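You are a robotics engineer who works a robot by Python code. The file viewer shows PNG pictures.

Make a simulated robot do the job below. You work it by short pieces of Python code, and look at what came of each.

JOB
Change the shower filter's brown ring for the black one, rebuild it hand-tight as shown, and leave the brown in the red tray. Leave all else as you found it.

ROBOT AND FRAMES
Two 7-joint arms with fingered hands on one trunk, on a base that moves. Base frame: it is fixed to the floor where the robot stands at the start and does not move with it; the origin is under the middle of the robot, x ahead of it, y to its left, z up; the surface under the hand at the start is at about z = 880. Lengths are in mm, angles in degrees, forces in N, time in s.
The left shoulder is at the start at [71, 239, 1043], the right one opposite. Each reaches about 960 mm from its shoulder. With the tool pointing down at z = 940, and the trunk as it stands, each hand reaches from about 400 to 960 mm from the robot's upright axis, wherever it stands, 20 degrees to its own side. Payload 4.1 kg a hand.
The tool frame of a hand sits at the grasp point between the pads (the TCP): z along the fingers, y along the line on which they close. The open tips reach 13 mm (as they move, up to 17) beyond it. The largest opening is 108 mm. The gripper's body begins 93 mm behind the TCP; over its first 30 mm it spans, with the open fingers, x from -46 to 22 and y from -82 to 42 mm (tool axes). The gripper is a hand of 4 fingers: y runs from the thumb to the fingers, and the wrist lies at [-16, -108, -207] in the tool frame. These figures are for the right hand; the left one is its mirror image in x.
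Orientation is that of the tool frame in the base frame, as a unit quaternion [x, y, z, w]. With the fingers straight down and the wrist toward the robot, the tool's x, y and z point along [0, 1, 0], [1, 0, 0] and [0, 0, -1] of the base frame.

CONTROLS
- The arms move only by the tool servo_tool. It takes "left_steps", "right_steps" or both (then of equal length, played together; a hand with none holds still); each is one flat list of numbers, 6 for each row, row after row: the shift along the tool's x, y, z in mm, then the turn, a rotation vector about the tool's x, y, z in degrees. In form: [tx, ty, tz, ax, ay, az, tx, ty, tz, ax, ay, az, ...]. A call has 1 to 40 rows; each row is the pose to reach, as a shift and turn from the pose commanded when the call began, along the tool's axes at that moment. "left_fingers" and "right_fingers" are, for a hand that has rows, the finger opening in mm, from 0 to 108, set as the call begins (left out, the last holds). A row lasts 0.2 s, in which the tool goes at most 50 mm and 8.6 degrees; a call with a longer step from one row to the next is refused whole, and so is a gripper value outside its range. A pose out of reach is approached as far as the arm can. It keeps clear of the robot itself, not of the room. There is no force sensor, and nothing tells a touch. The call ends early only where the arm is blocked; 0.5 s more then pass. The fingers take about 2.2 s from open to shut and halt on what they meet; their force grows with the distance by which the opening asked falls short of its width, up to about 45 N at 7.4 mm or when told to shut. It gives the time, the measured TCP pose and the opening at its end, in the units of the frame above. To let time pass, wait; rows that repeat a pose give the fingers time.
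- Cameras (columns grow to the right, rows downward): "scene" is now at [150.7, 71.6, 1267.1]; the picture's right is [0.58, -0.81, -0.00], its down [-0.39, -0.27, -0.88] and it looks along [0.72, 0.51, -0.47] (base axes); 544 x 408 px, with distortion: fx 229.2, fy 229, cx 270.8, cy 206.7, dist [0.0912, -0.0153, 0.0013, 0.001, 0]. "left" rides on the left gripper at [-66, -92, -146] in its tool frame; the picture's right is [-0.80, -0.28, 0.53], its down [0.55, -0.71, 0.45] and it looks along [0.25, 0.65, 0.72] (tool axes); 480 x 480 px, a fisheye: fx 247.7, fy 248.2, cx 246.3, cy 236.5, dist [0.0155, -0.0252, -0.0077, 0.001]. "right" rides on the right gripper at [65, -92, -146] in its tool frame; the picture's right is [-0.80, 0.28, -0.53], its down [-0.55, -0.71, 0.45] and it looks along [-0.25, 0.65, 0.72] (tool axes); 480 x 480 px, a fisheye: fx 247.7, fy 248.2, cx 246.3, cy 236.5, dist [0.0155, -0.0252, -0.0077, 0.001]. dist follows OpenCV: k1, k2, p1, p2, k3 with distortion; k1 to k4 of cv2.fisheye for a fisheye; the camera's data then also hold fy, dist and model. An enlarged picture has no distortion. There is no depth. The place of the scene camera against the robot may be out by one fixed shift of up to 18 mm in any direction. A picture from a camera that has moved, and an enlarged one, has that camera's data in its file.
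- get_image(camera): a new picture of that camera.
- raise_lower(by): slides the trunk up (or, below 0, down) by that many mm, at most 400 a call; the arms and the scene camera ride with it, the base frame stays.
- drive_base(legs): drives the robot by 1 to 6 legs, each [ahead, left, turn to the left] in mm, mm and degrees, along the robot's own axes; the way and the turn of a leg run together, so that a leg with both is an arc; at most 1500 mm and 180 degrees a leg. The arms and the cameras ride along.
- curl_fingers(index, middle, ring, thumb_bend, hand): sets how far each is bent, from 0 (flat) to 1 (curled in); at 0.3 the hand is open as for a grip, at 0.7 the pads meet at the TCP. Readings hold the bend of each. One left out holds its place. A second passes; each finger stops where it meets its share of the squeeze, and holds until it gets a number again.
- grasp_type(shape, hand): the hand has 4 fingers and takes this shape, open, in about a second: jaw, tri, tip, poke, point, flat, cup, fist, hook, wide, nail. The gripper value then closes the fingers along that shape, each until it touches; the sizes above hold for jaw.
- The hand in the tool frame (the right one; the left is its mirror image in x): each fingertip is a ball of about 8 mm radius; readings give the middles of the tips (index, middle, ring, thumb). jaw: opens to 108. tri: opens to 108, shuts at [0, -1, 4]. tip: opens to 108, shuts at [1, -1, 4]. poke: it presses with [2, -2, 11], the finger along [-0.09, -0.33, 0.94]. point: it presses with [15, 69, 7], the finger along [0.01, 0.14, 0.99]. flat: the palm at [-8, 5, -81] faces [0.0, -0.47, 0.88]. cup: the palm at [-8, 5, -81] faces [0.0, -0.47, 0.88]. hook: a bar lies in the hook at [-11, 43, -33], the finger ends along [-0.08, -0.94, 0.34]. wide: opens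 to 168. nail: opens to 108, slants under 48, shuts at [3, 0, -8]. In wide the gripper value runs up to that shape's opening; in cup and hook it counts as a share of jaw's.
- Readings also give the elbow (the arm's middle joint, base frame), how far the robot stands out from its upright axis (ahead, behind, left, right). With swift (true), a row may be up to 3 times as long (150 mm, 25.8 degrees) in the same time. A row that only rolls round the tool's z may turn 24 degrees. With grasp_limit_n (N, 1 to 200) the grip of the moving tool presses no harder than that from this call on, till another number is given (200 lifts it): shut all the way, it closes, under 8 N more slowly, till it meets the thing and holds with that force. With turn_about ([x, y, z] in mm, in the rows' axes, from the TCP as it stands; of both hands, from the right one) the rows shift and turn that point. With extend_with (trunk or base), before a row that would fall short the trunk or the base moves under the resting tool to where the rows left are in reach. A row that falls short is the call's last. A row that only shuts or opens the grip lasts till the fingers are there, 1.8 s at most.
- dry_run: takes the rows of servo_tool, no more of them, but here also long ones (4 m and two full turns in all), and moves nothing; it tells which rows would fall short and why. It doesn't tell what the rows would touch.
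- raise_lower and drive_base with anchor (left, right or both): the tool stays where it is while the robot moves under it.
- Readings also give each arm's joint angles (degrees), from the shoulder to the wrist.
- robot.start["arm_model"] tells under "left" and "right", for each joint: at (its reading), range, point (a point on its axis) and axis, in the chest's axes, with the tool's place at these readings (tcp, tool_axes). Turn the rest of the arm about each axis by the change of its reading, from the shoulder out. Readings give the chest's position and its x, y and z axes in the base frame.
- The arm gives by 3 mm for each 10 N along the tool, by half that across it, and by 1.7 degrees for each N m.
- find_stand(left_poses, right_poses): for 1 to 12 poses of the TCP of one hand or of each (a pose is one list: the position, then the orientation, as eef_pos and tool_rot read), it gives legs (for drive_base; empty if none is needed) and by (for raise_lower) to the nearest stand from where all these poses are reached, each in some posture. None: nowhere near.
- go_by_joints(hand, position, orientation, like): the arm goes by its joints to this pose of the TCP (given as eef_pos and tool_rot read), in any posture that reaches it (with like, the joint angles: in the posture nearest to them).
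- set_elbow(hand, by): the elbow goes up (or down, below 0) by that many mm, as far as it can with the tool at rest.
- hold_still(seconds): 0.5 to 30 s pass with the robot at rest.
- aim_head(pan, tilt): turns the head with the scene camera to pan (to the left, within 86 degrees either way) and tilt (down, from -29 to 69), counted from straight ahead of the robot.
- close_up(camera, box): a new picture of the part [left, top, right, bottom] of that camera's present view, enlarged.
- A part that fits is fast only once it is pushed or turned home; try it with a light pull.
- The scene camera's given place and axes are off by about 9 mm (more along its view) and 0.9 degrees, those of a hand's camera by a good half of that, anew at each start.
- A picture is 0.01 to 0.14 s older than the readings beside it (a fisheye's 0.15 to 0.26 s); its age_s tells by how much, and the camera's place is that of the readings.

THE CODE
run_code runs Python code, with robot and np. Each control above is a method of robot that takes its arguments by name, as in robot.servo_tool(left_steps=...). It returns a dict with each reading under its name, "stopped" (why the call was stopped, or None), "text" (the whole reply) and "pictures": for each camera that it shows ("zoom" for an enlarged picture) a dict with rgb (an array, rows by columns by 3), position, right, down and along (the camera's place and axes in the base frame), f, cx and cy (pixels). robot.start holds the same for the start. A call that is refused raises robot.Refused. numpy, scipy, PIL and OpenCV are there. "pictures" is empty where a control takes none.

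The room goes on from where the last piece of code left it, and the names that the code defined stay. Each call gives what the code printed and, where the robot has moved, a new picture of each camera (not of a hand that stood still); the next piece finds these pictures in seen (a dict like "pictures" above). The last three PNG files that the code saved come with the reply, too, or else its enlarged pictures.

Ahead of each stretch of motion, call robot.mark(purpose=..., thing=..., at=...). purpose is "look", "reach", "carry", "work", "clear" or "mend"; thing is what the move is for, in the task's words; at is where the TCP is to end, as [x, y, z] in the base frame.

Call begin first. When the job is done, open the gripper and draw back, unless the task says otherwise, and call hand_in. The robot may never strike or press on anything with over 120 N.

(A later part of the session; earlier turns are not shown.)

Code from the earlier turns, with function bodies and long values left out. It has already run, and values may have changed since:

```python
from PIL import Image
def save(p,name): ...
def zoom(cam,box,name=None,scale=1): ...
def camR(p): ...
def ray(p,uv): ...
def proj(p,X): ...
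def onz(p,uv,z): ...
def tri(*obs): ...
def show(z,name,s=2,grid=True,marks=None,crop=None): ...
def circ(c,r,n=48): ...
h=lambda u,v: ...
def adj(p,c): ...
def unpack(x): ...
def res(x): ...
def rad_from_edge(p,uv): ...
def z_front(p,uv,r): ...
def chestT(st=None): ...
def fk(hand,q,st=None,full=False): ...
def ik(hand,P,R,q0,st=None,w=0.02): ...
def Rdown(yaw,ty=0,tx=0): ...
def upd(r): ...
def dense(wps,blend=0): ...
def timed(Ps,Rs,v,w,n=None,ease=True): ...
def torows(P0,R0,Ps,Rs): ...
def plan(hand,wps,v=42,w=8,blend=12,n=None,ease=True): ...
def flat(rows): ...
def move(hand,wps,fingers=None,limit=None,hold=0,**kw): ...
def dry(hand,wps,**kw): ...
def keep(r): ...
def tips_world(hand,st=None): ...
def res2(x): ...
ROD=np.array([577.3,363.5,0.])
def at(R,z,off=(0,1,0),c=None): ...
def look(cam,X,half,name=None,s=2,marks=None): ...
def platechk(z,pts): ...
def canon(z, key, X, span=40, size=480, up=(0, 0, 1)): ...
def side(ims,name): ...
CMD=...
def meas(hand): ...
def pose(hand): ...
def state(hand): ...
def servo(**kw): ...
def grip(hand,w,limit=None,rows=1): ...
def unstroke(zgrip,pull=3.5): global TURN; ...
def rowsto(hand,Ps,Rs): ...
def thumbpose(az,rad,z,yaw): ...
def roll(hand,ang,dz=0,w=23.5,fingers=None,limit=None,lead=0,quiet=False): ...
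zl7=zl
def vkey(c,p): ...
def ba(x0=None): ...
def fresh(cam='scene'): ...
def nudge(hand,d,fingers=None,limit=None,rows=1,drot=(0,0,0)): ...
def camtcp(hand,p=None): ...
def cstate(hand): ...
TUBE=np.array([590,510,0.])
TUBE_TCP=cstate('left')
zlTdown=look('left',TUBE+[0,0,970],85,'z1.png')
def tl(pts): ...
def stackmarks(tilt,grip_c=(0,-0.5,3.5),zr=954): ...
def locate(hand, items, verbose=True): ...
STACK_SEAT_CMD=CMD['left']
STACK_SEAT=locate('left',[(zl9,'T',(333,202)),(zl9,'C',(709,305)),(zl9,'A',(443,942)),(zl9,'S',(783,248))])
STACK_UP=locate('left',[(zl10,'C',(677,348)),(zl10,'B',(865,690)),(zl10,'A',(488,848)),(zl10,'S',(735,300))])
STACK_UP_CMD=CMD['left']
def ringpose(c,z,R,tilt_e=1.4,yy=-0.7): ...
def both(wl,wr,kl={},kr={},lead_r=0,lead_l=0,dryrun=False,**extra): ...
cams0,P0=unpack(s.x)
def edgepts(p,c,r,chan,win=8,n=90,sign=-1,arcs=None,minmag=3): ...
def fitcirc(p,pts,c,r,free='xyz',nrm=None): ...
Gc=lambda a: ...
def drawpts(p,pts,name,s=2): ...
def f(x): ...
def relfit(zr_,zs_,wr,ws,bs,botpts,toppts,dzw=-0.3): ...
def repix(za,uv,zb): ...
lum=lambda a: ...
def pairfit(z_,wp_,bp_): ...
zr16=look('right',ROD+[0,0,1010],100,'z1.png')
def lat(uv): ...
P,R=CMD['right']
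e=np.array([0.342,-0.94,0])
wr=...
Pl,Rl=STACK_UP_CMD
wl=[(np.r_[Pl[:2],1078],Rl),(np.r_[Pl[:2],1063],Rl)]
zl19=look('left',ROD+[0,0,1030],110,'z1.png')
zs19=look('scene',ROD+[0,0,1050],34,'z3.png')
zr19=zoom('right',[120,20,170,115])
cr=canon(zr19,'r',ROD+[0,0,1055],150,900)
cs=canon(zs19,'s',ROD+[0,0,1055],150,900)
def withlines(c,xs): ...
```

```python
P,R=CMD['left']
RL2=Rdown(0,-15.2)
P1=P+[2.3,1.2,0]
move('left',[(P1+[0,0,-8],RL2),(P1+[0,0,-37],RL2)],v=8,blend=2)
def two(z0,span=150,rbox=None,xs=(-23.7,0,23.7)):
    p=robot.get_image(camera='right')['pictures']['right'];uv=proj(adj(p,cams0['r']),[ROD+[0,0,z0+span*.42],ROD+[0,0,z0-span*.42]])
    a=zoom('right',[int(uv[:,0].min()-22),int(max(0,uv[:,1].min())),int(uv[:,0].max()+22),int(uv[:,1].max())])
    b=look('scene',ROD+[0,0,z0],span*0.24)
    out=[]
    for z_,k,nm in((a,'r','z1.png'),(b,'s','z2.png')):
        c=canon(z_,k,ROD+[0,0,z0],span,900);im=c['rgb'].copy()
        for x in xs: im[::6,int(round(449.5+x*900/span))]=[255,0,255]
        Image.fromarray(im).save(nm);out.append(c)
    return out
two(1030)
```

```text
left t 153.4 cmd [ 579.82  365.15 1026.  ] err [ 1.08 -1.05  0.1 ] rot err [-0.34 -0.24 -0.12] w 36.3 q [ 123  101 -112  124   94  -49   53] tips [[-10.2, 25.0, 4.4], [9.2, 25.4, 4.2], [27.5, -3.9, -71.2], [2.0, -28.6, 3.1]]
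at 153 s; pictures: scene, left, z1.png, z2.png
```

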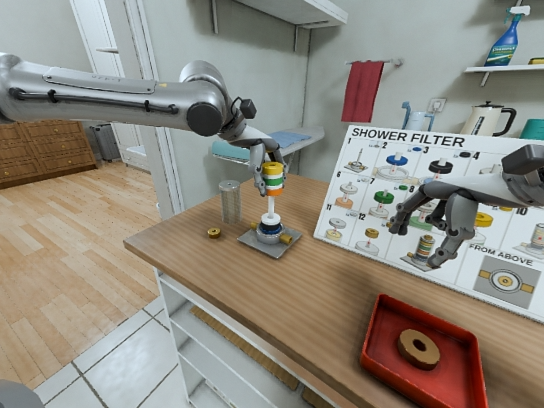

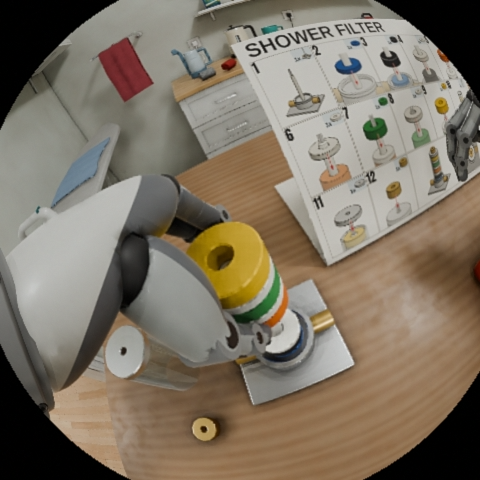

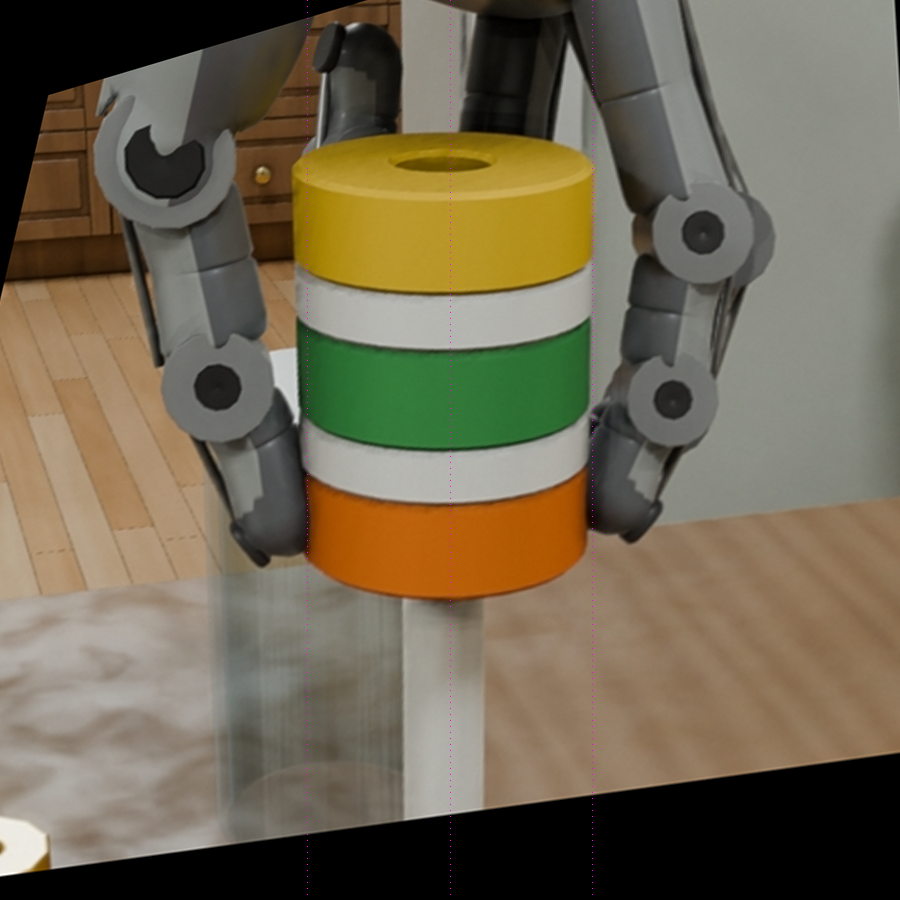

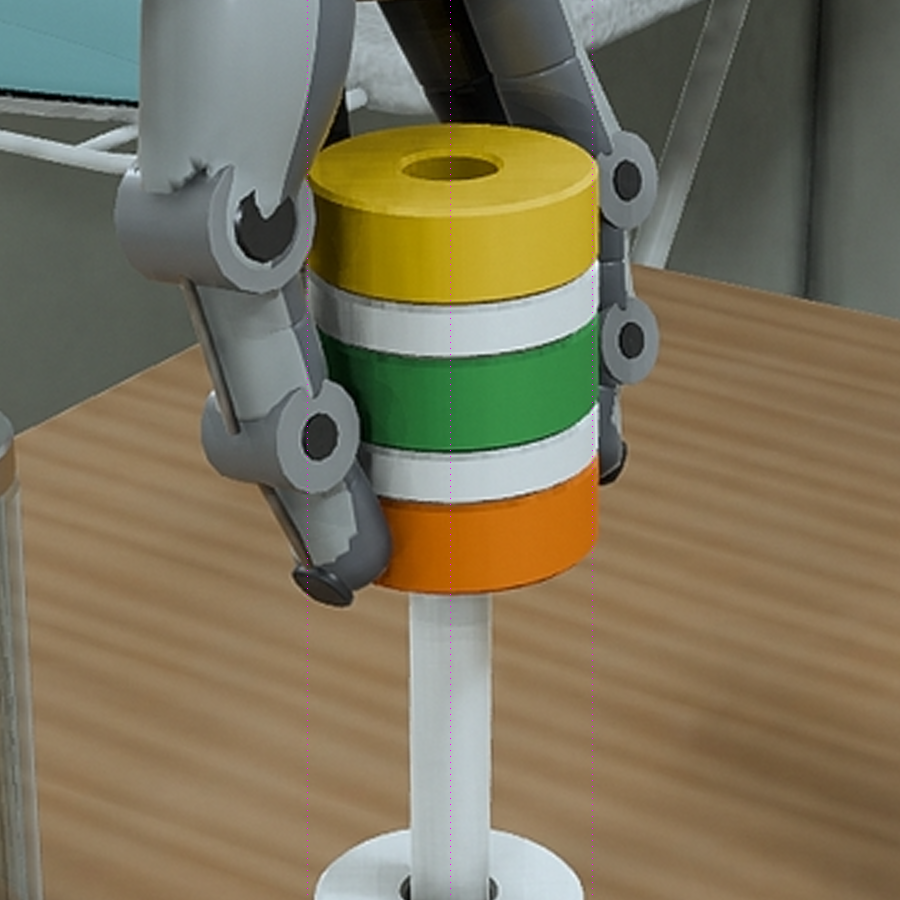

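```python
P,R=CMD['left']
move('left',[(P+[-0.1,0.4,-6],R),(np.r_[P[:2]+[-0.4,0.3],957.0],R)],v=8,blend=0)
cstate('left')
two(975)
zl20=look('left',ROD+[0,0,985],100,'z3.png')
```

```text
left t 156.1 cmd [579.42 365.45 957.  ] err [-0.32 -0.15  1.8 ] rot err [-0.26 -0.16 -0.13] w 36.4 q [ 114  101 -114  128   83  -41   59] tips [[-10.2, 25.0, 4.4], [9.2, 25.4, 4.2], [27.5, -3.9, -71.2], [2.0, -28.6, 3.1]]
left cam tcp [579.73 365.12 957.92] err [ 0.31 -0.33  0.92] rot err [-0.26 -0.26  0.06]
at 156 s; pictures: scene, left, z1.png, z2.png, z3.png
```

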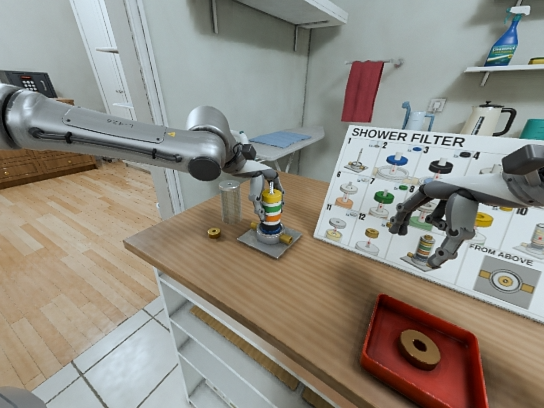

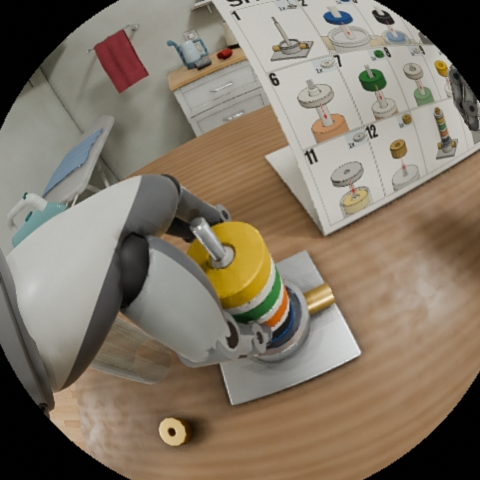

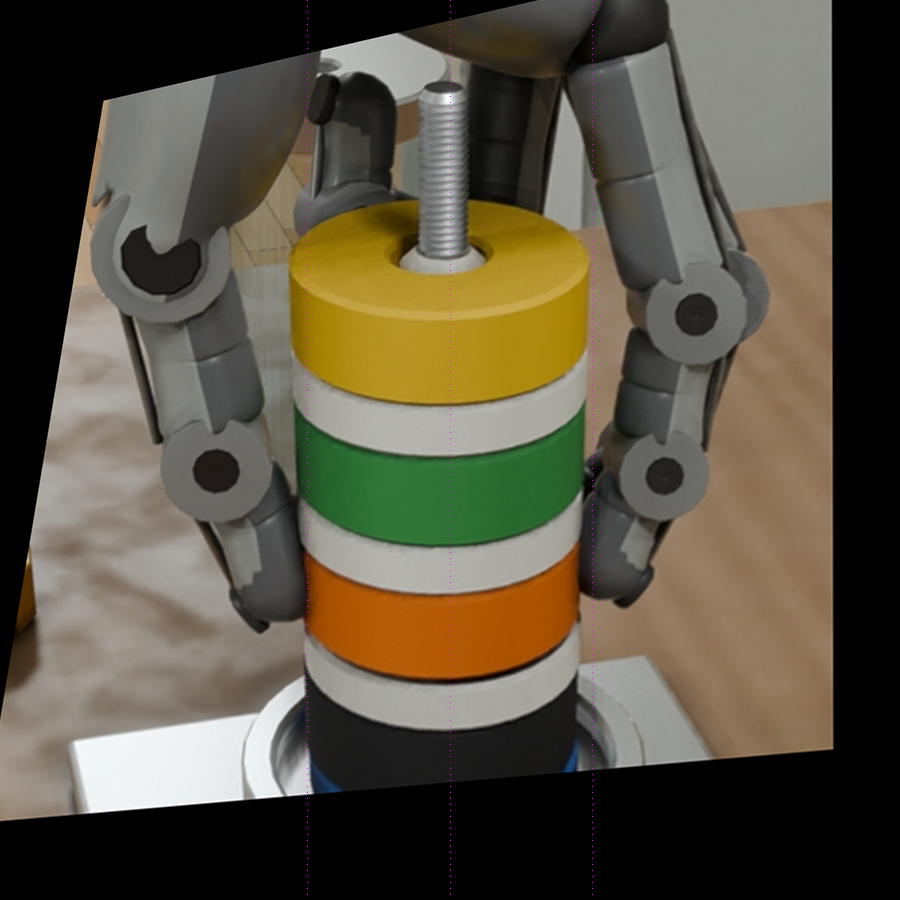

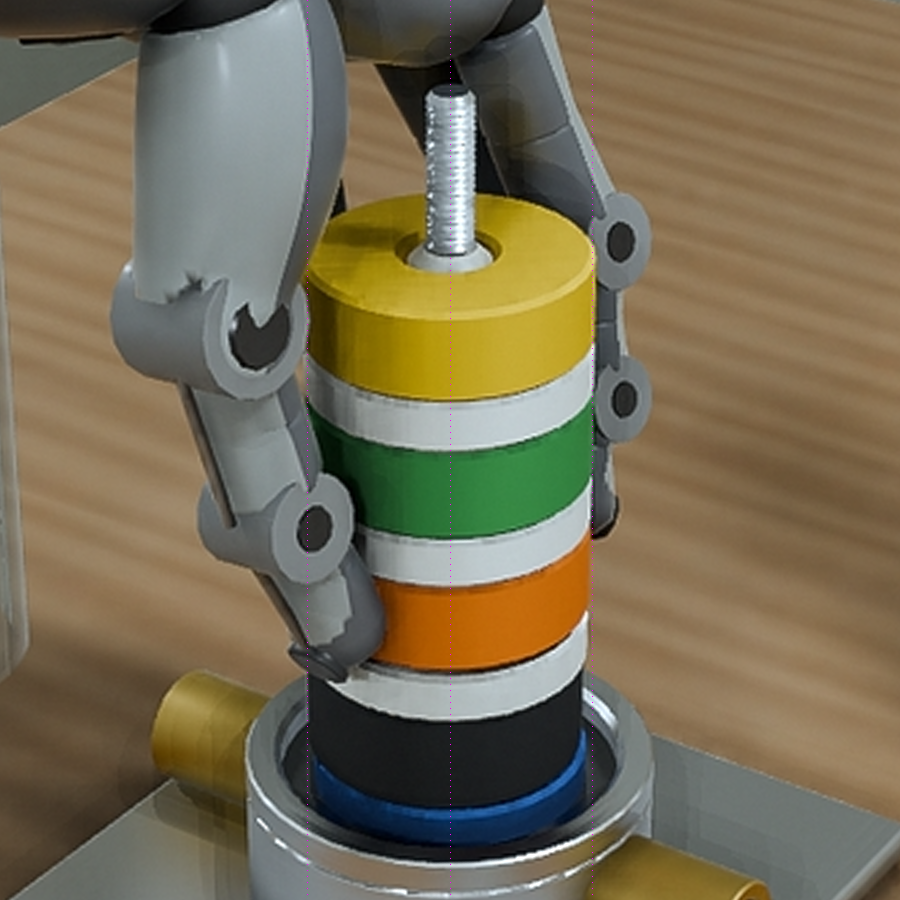

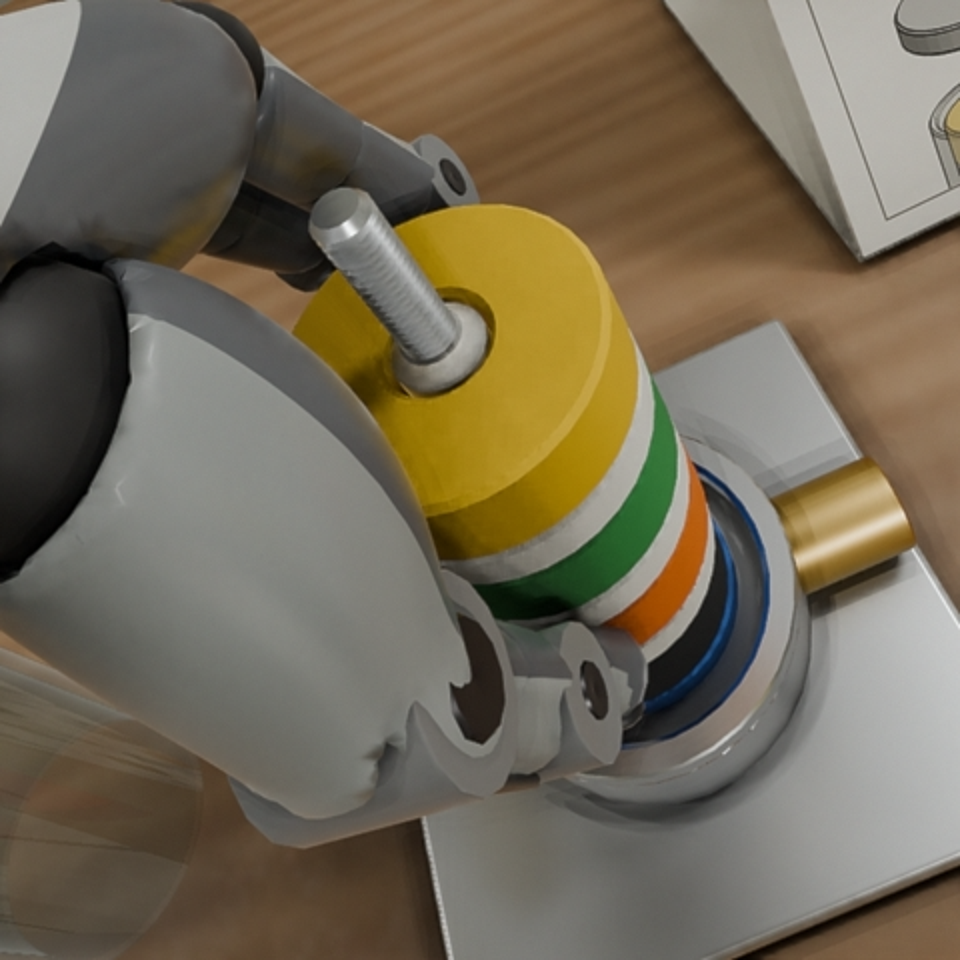

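```python
print('cap hole',onz(adj(zlTdown,cams0['l']),h(374,384),995.3),TUBE_TCP[0])
print('at seat: cap hole vs tcp',onz(adj(zl7,cams0['l']),h(381,369),1024)-camtcp('left',zl7)[0], ROD-camtcp('left',zl7)[0])
robot.mark(purpose='clear',thing='orange ring with the rings above it',at=[579,380,1065])
grip('left',76)
RT2=Rdown(0,0,-2)
P,R=CMD['left']
Ptu=np.array([590.3,510.3,977.6])
robot.mark(purpose='reach',thing='clear tube with its cap',at=list(Ptu))
wp=[(np.r_[P[:2],1050],R),(np.array([582,420,1062.]),Rdown(0,-9)),(np.r_[Ptu[:2],1045],RT2),(Ptu,RT2)]
move('left',wp,blend=8,v=lambda p:24 if p[1]<375 or p[1]>500 else 40,fingers=80)
cstate('left')
zl21=look('left',TUBE+[0,0,970],85,'z1.png')
zs21=look('scene',np.array([585,440,960.]),48,'z2.png')
```

```text
cap hole [587.41 509.8  995.3 ] [591.69 510.06 982.18]
at seat: cap hole vs tcp [-3.   -3.76 12.82] [   -2.23    -2.07 -1011.18]
left t 157.8 cmd [579.42 365.45 957.  ] err [0.78 0.05 0.9 ] rot err [-0.34 -0.24 -0.12] w 78.5 q [ 114  101 -114  128   82  -41   59] tips [[-8.9, 45.1, 6.0], [10.4, 45.1, 5.5], [26.3, -7.4, -60.4], [4.6, -46.1, 2.7]]
left t 160.6 cmd [590.3 510.3 977.6] err [ 0.3  1.9 -2.9] rot err [ 0.14 -0.08  0.16] w 82.6 q [ 113  105 -112  116   85  -49   36] tips [[-9.1, 47.1, 4.7], [9.3, 48.2, 4.6], [27.5, -7.1, -59.5], [5.3, -48.1, 3.0]]
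left cam tcp [589.96 511.88 975.93] err [-0.34  1.58 -1.67] rot err [ 0.2  -0.12  0.  ]
at 161 s; pictures: scene, left, z1.png, z2.png
```

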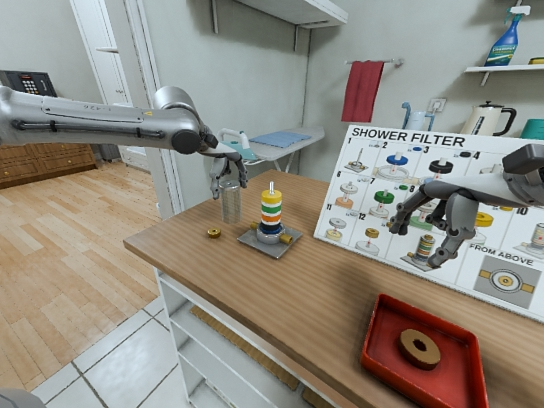

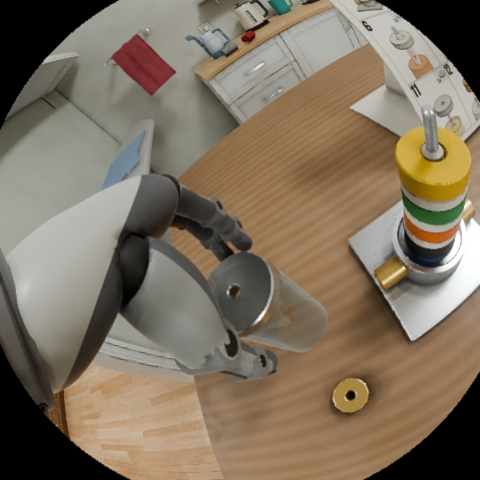

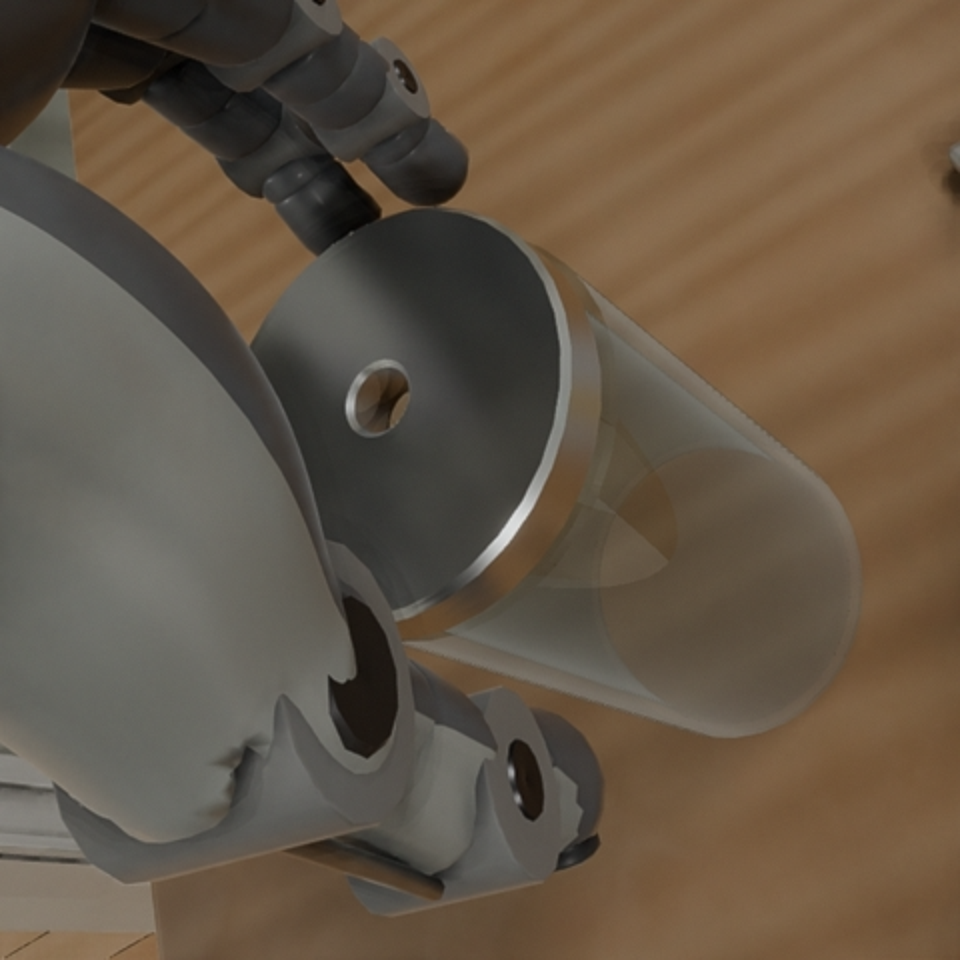

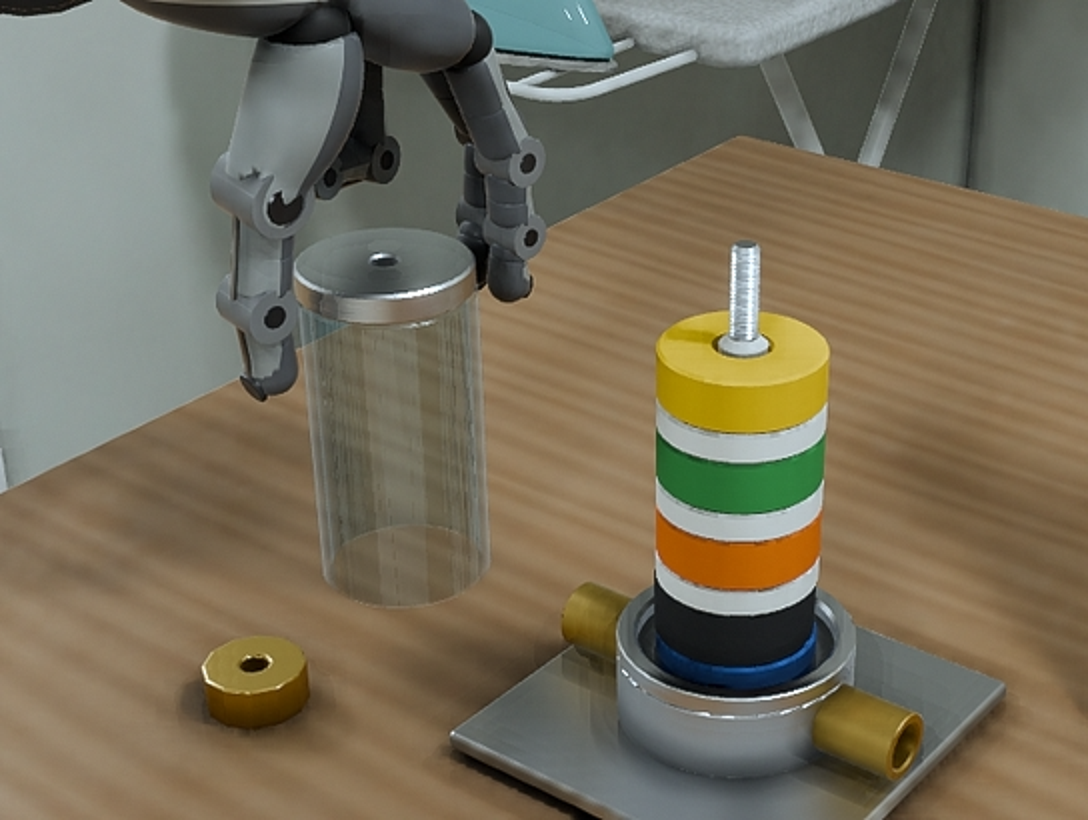

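```python
zl21b=zoom('left',[335,90,480,345]);show(zl21b,'z1.png',2)
_,_,fr16=locate('right',[(zr16,'A',(189,541)),(zr16,'B',(470,824)),(zr16,np.r_[ROD[:2],919],(464,497))])
Xc,e=tri((fr16(zr16),h(162,62)),(adj(zs21,cams0['s']),h(383,260)));print('cap hole',Xc,e)
pl=adj(zl21,cams0['l']);Pc,Rc=camtcp('left',zl21)
for z_ in (993.5,995,996.5): print(z_,onz(pl,h(378,398),z_)-Pc,onz(pl,h(727,592),z_-114.3)-Pc)
```

```text
true tcp [ 581.18  361.19 1065.48] vs cmd [  1.18 291.19  65.48] e [ 0.09 -0.04  1.56 -0.04  0.03  0.05] res [-0.1   1.12 -0.7   0.43  0.94 -1.74]
cap hole [589.7  513.1  991.83] [0.12 0.12]
993.5 [-3.64 -0.42 17.57] [ -6.87  -2.07 -96.73]
995 [-4.69 -1.24 19.07] [ -7.38  -2.48 -95.23]
996.5 [-5.74 -2.07 20.57] [ -7.9   -2.89 -93.73]
at 161 s; pictures: z1.png
```

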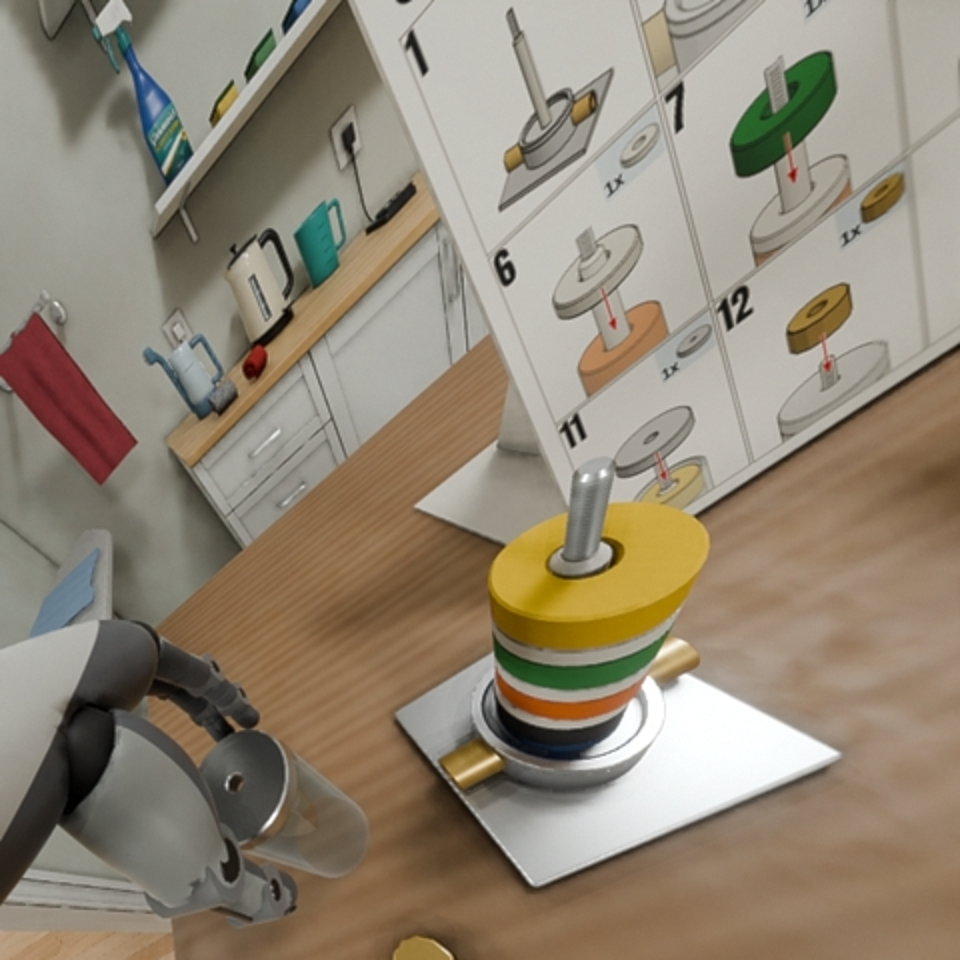

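```python
Pt,Rt,fl=locate('left',[(zl21b,'T',(597,467)),(zl21b,'A',(532,885)),(zl21b,'B',(839,756)),(zl21b,'D',(396,715))])
Xc,e=tri((fr16(zr16),h(162,62)),(adj(zs21,cams0['s']),h(383,260)),(fl(zl21),h(378,398)));print('cap hole',Xc,e,Xc-Pt)
bp=[h(*u) for u in [(860,590),(845,517),(800,470),(840,672),(790,722),(740,738),(690,727)]]
print('tube foot',fitcirc(fl(zl21),bp,[590,512,881.8],28.3,'xyr'))
bp=[h(*u) for u in [(322,566),(340,592),(400,606),(460,595),(491,558)]]
print('tube foot',fitcirc(adj(zs21,cams0['s']),bp,[590,512,881.8],28.3,'xyr'))
```

```text
true tcp [590.16 510.52 977.27] vs cmd [-0.14  0.22 -0.33] e [ 0.2  -1.25  1.38 -0.07 -0.02  0.04] res [-0.11 -0.2   0.76  0.05 -0.17  0.22 -0.43 -0.44]
cap hole [588.95 512.17 992.27] [0.67 0.03 0.69] [-1.21  1.65 15.01]
tube foot (array([585.09, 508.74,  27.44]), np.float64(0.7142857142857143), 7)
tube foot (array([586.36, 508.37,  28.87]), np.float64(0.6), 5)
at 161 s; pictures: none, as the robot has not moved
```

```python
TB=np.array([587.5,510.5,0.])
a=zoom('right',[100,55,150,135])
c=canon(a,'r',TB+[0,0,965],110,900);im=c['rgb'].copy();im[::6,450]=[255,0,255];Image.fromarray(im).save('z1.png')
b=look('scene',TB+[0,0,945],30)
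c2=canon(b,'s',TB+[0,0,940],150,900);im=c2['rgb'].copy();im[::6,450]=[255,0,255];Image.fromarray(im).save('z2.png')
c3=canon(zr16,'r',TB+[0,0,940],130,900);im=c3['rgb'].copy();im[::6,450]=[255,0,255];Image.fromarray(im).save('z3.png')
```

```text
at 161 s; pictures: z1.png, z2.png, z3.png
```

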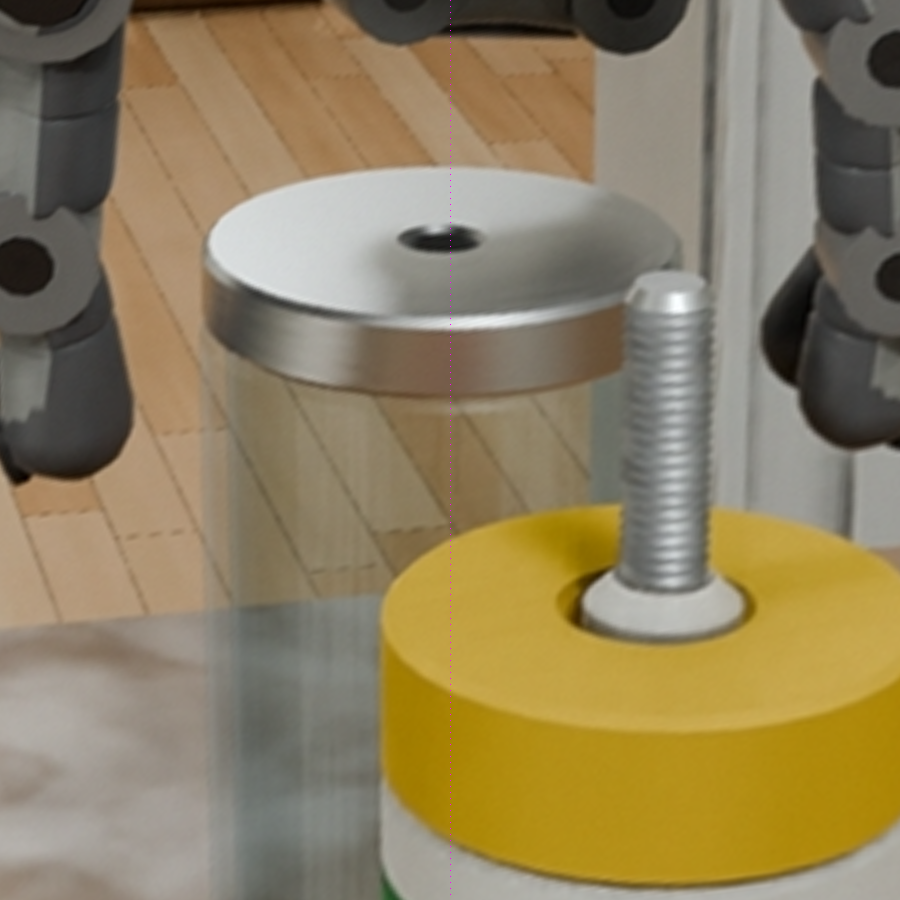

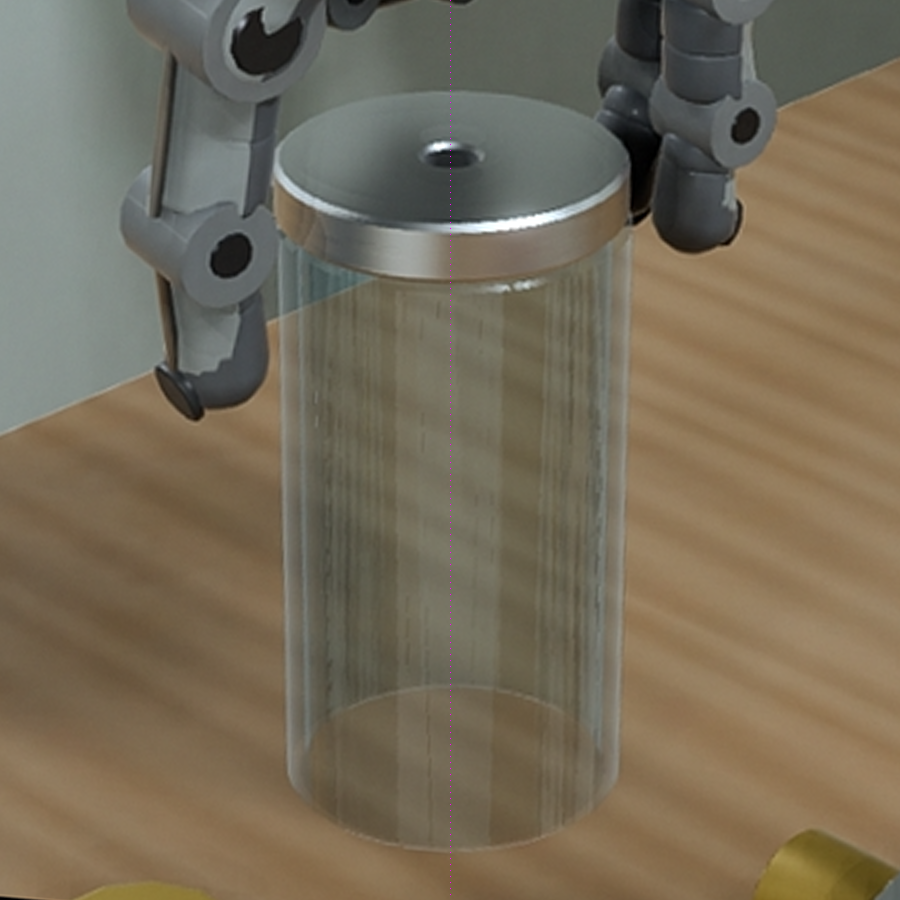

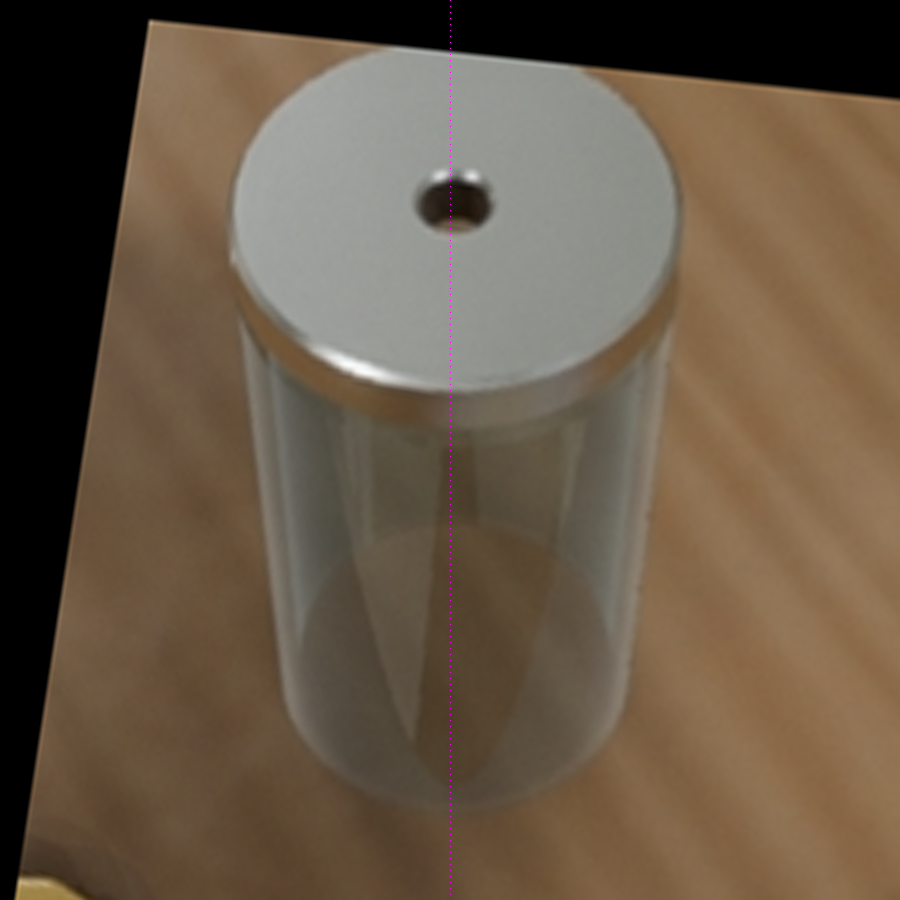

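```python
nudge('left',[-2.0,-0.5,0],fingers=0,limit=11,rows=7)
zl22=look('left',TUBE+[0,0,970],85,'z3.png')
P,R=CMD['left']
# the tube's foot is 96.5 below the TCP
Ph=np.array([579.0,363.0,1150.])
robot.mark(purpose='carry',thing='clear tube with its cap',at=[579,363,1007])
wp=[(P+[0,0,150],R),(np.array([583,440,1165.]),R),(np.r_[Ph[:2],1165],R),(Ph,R)]
move('left',wp,blend=9,v=26)
cstate('left')
two(1075,190,xs=(-28.5,0,28.5))
```

```text
left t 162.5 cmd [588.3 509.8 977.6] err [ 1.   1.5 -1.2] rot err [ 0.05 -0.16  0.16] w 53.0 q [ 113  105 -112  116   85  -49   36] tips [[-8.8, 31.3, 3.9], [9.8, 32.2, 5.1], [27.5, -7.1, -59.5], [4.7, -39.0, 2.8]]
left t 165.8 cmd [ 579.  363. 1150.] err [ 0.1 -0.7  1.3] rot err [ 0.14 -0.08 -0.  ] w 49.3 q [ 134   93 -104  117   96  -71   50] tips [[-8.8, 31.3, 3.9], [9.8, 30.1, 3.8], [27.2, -4.9, -70.6], [3.4, -36.4, 2.6]]
left cam tcp [ 580.62  361.97 1151.01] err [ 1.62 -1.03  1.01] rot err [ 0.14 -0.14  0.11]
at 166 s; pictures: scene, left, z3.png, z1.png, z2.png
```

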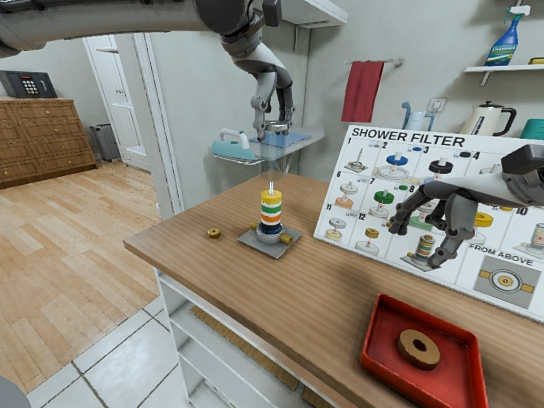

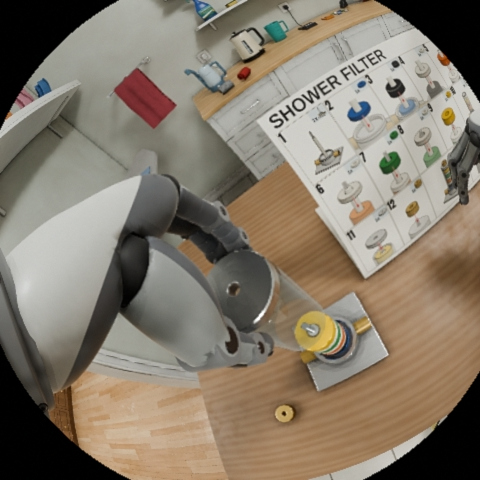

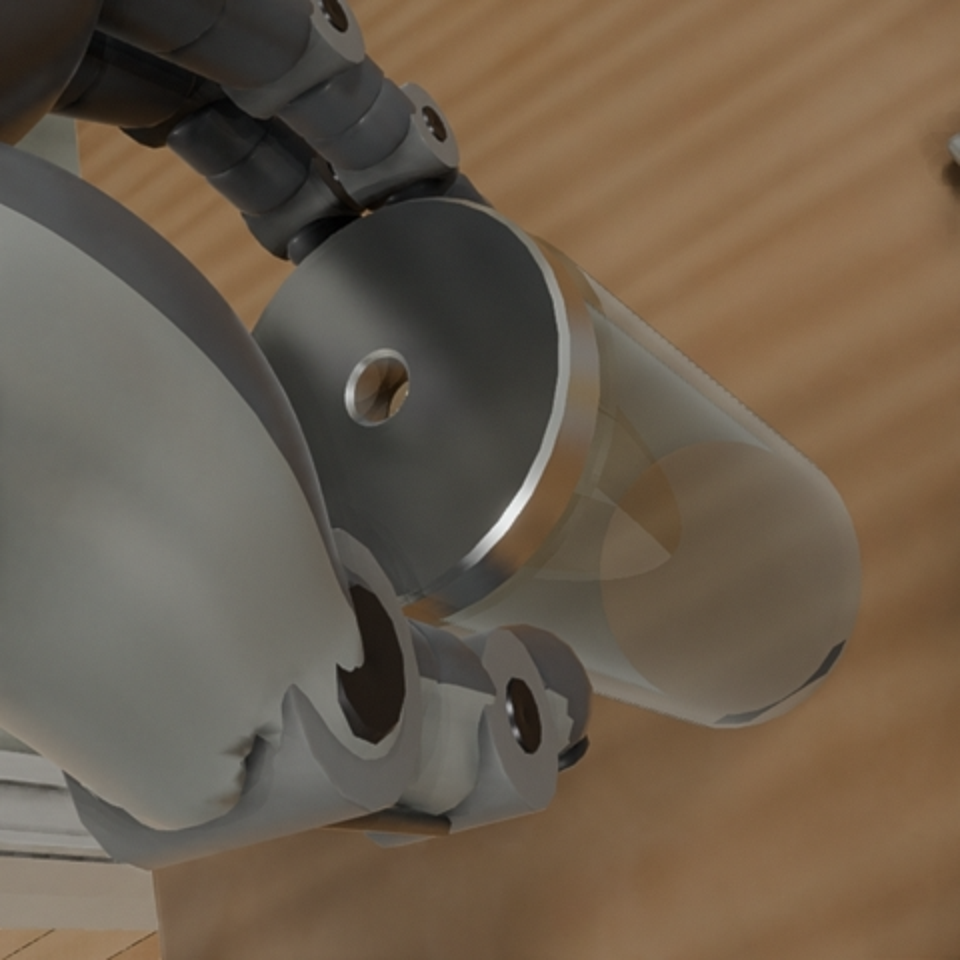

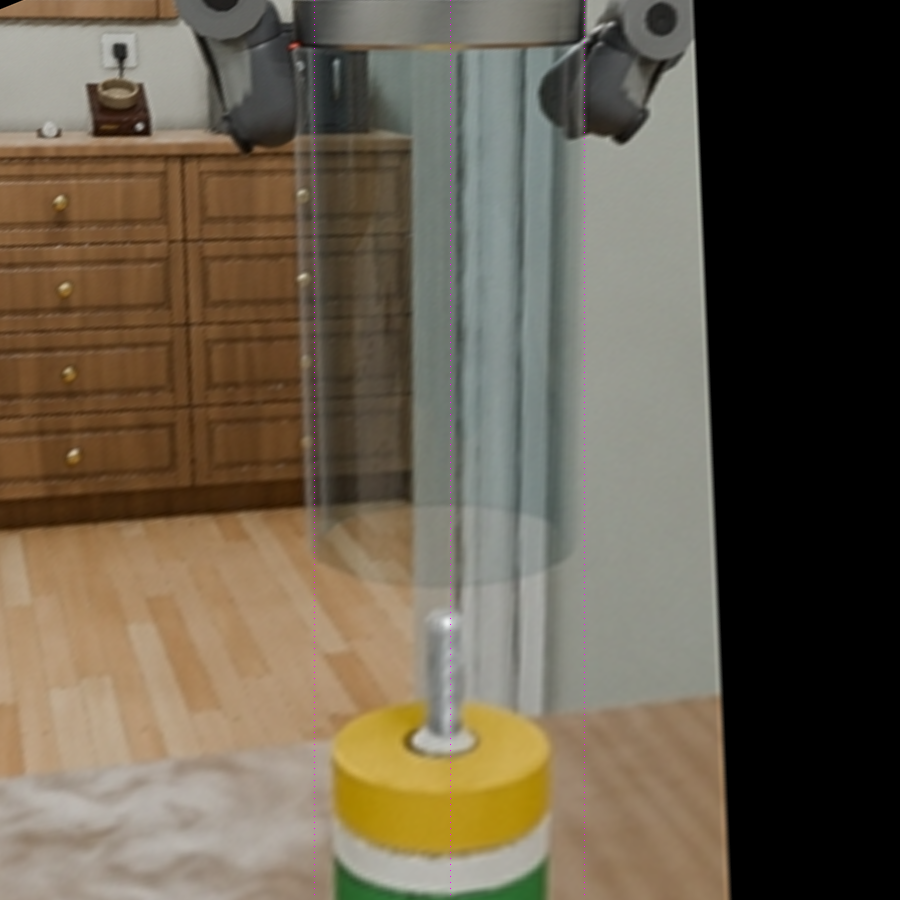

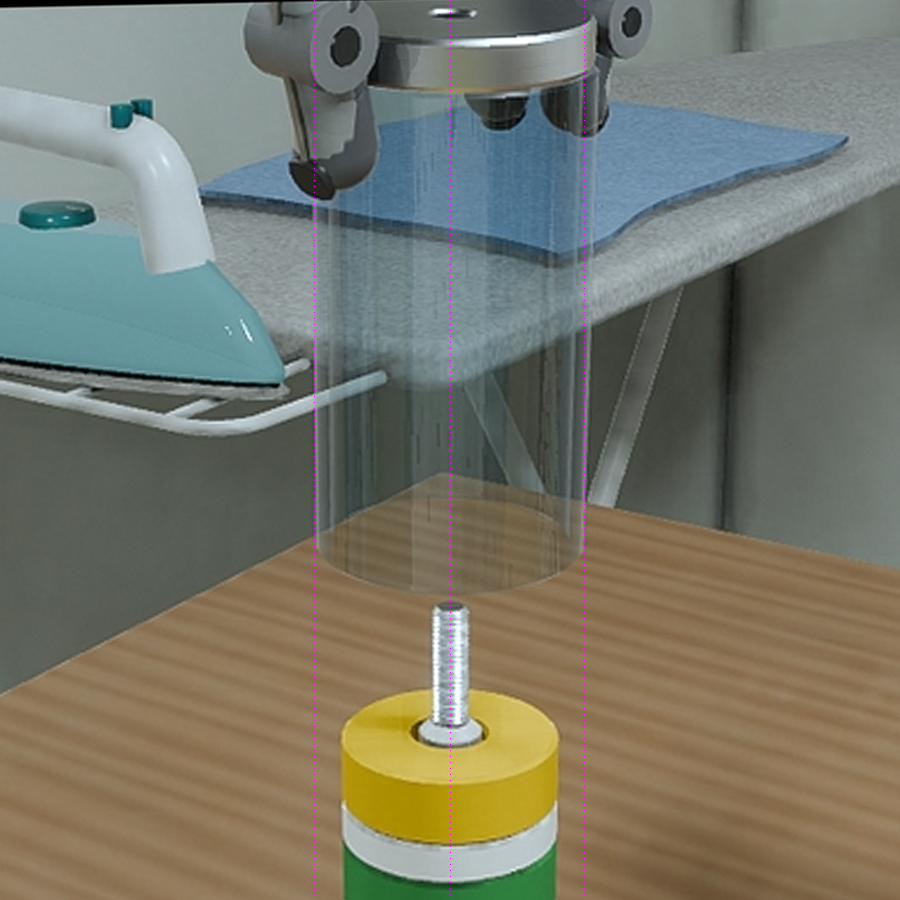

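```python
P,R=CMD['left']
RT3=Rdown(0,-0.5,-2)
move('left',[(np.r_[P[:2]+[1.0,1.7],1112.5],RT3)],v=12,blend=0)
cstate('left')
two(1070,190,xs=(-28.5,0,28.5))
zl23=look('left',ROD+[0,0,1010],45,'z3.png')
```

```text
left t 167.3 cmd [ 580.   364.7 1112.5] err [-0.5  1.7  0. ] rot err [-0.03 -0.07  0.01] w 48.3 q [ 130   95 -105  121   92  -67   52] tips [[-10.8, 31.1, 4.4], [9.8, 30.1, 3.8], [27.2, -4.9, -70.6], [3.4, -36.4, 2.6]]
left cam tcp [ 581.83  366.16 1114.59] err [1.83 1.46 2.09] rot err [-0.12 -0.05  0.17]
at 167 s; pictures: scene, left, z1.png, z2.png, z3.png
```

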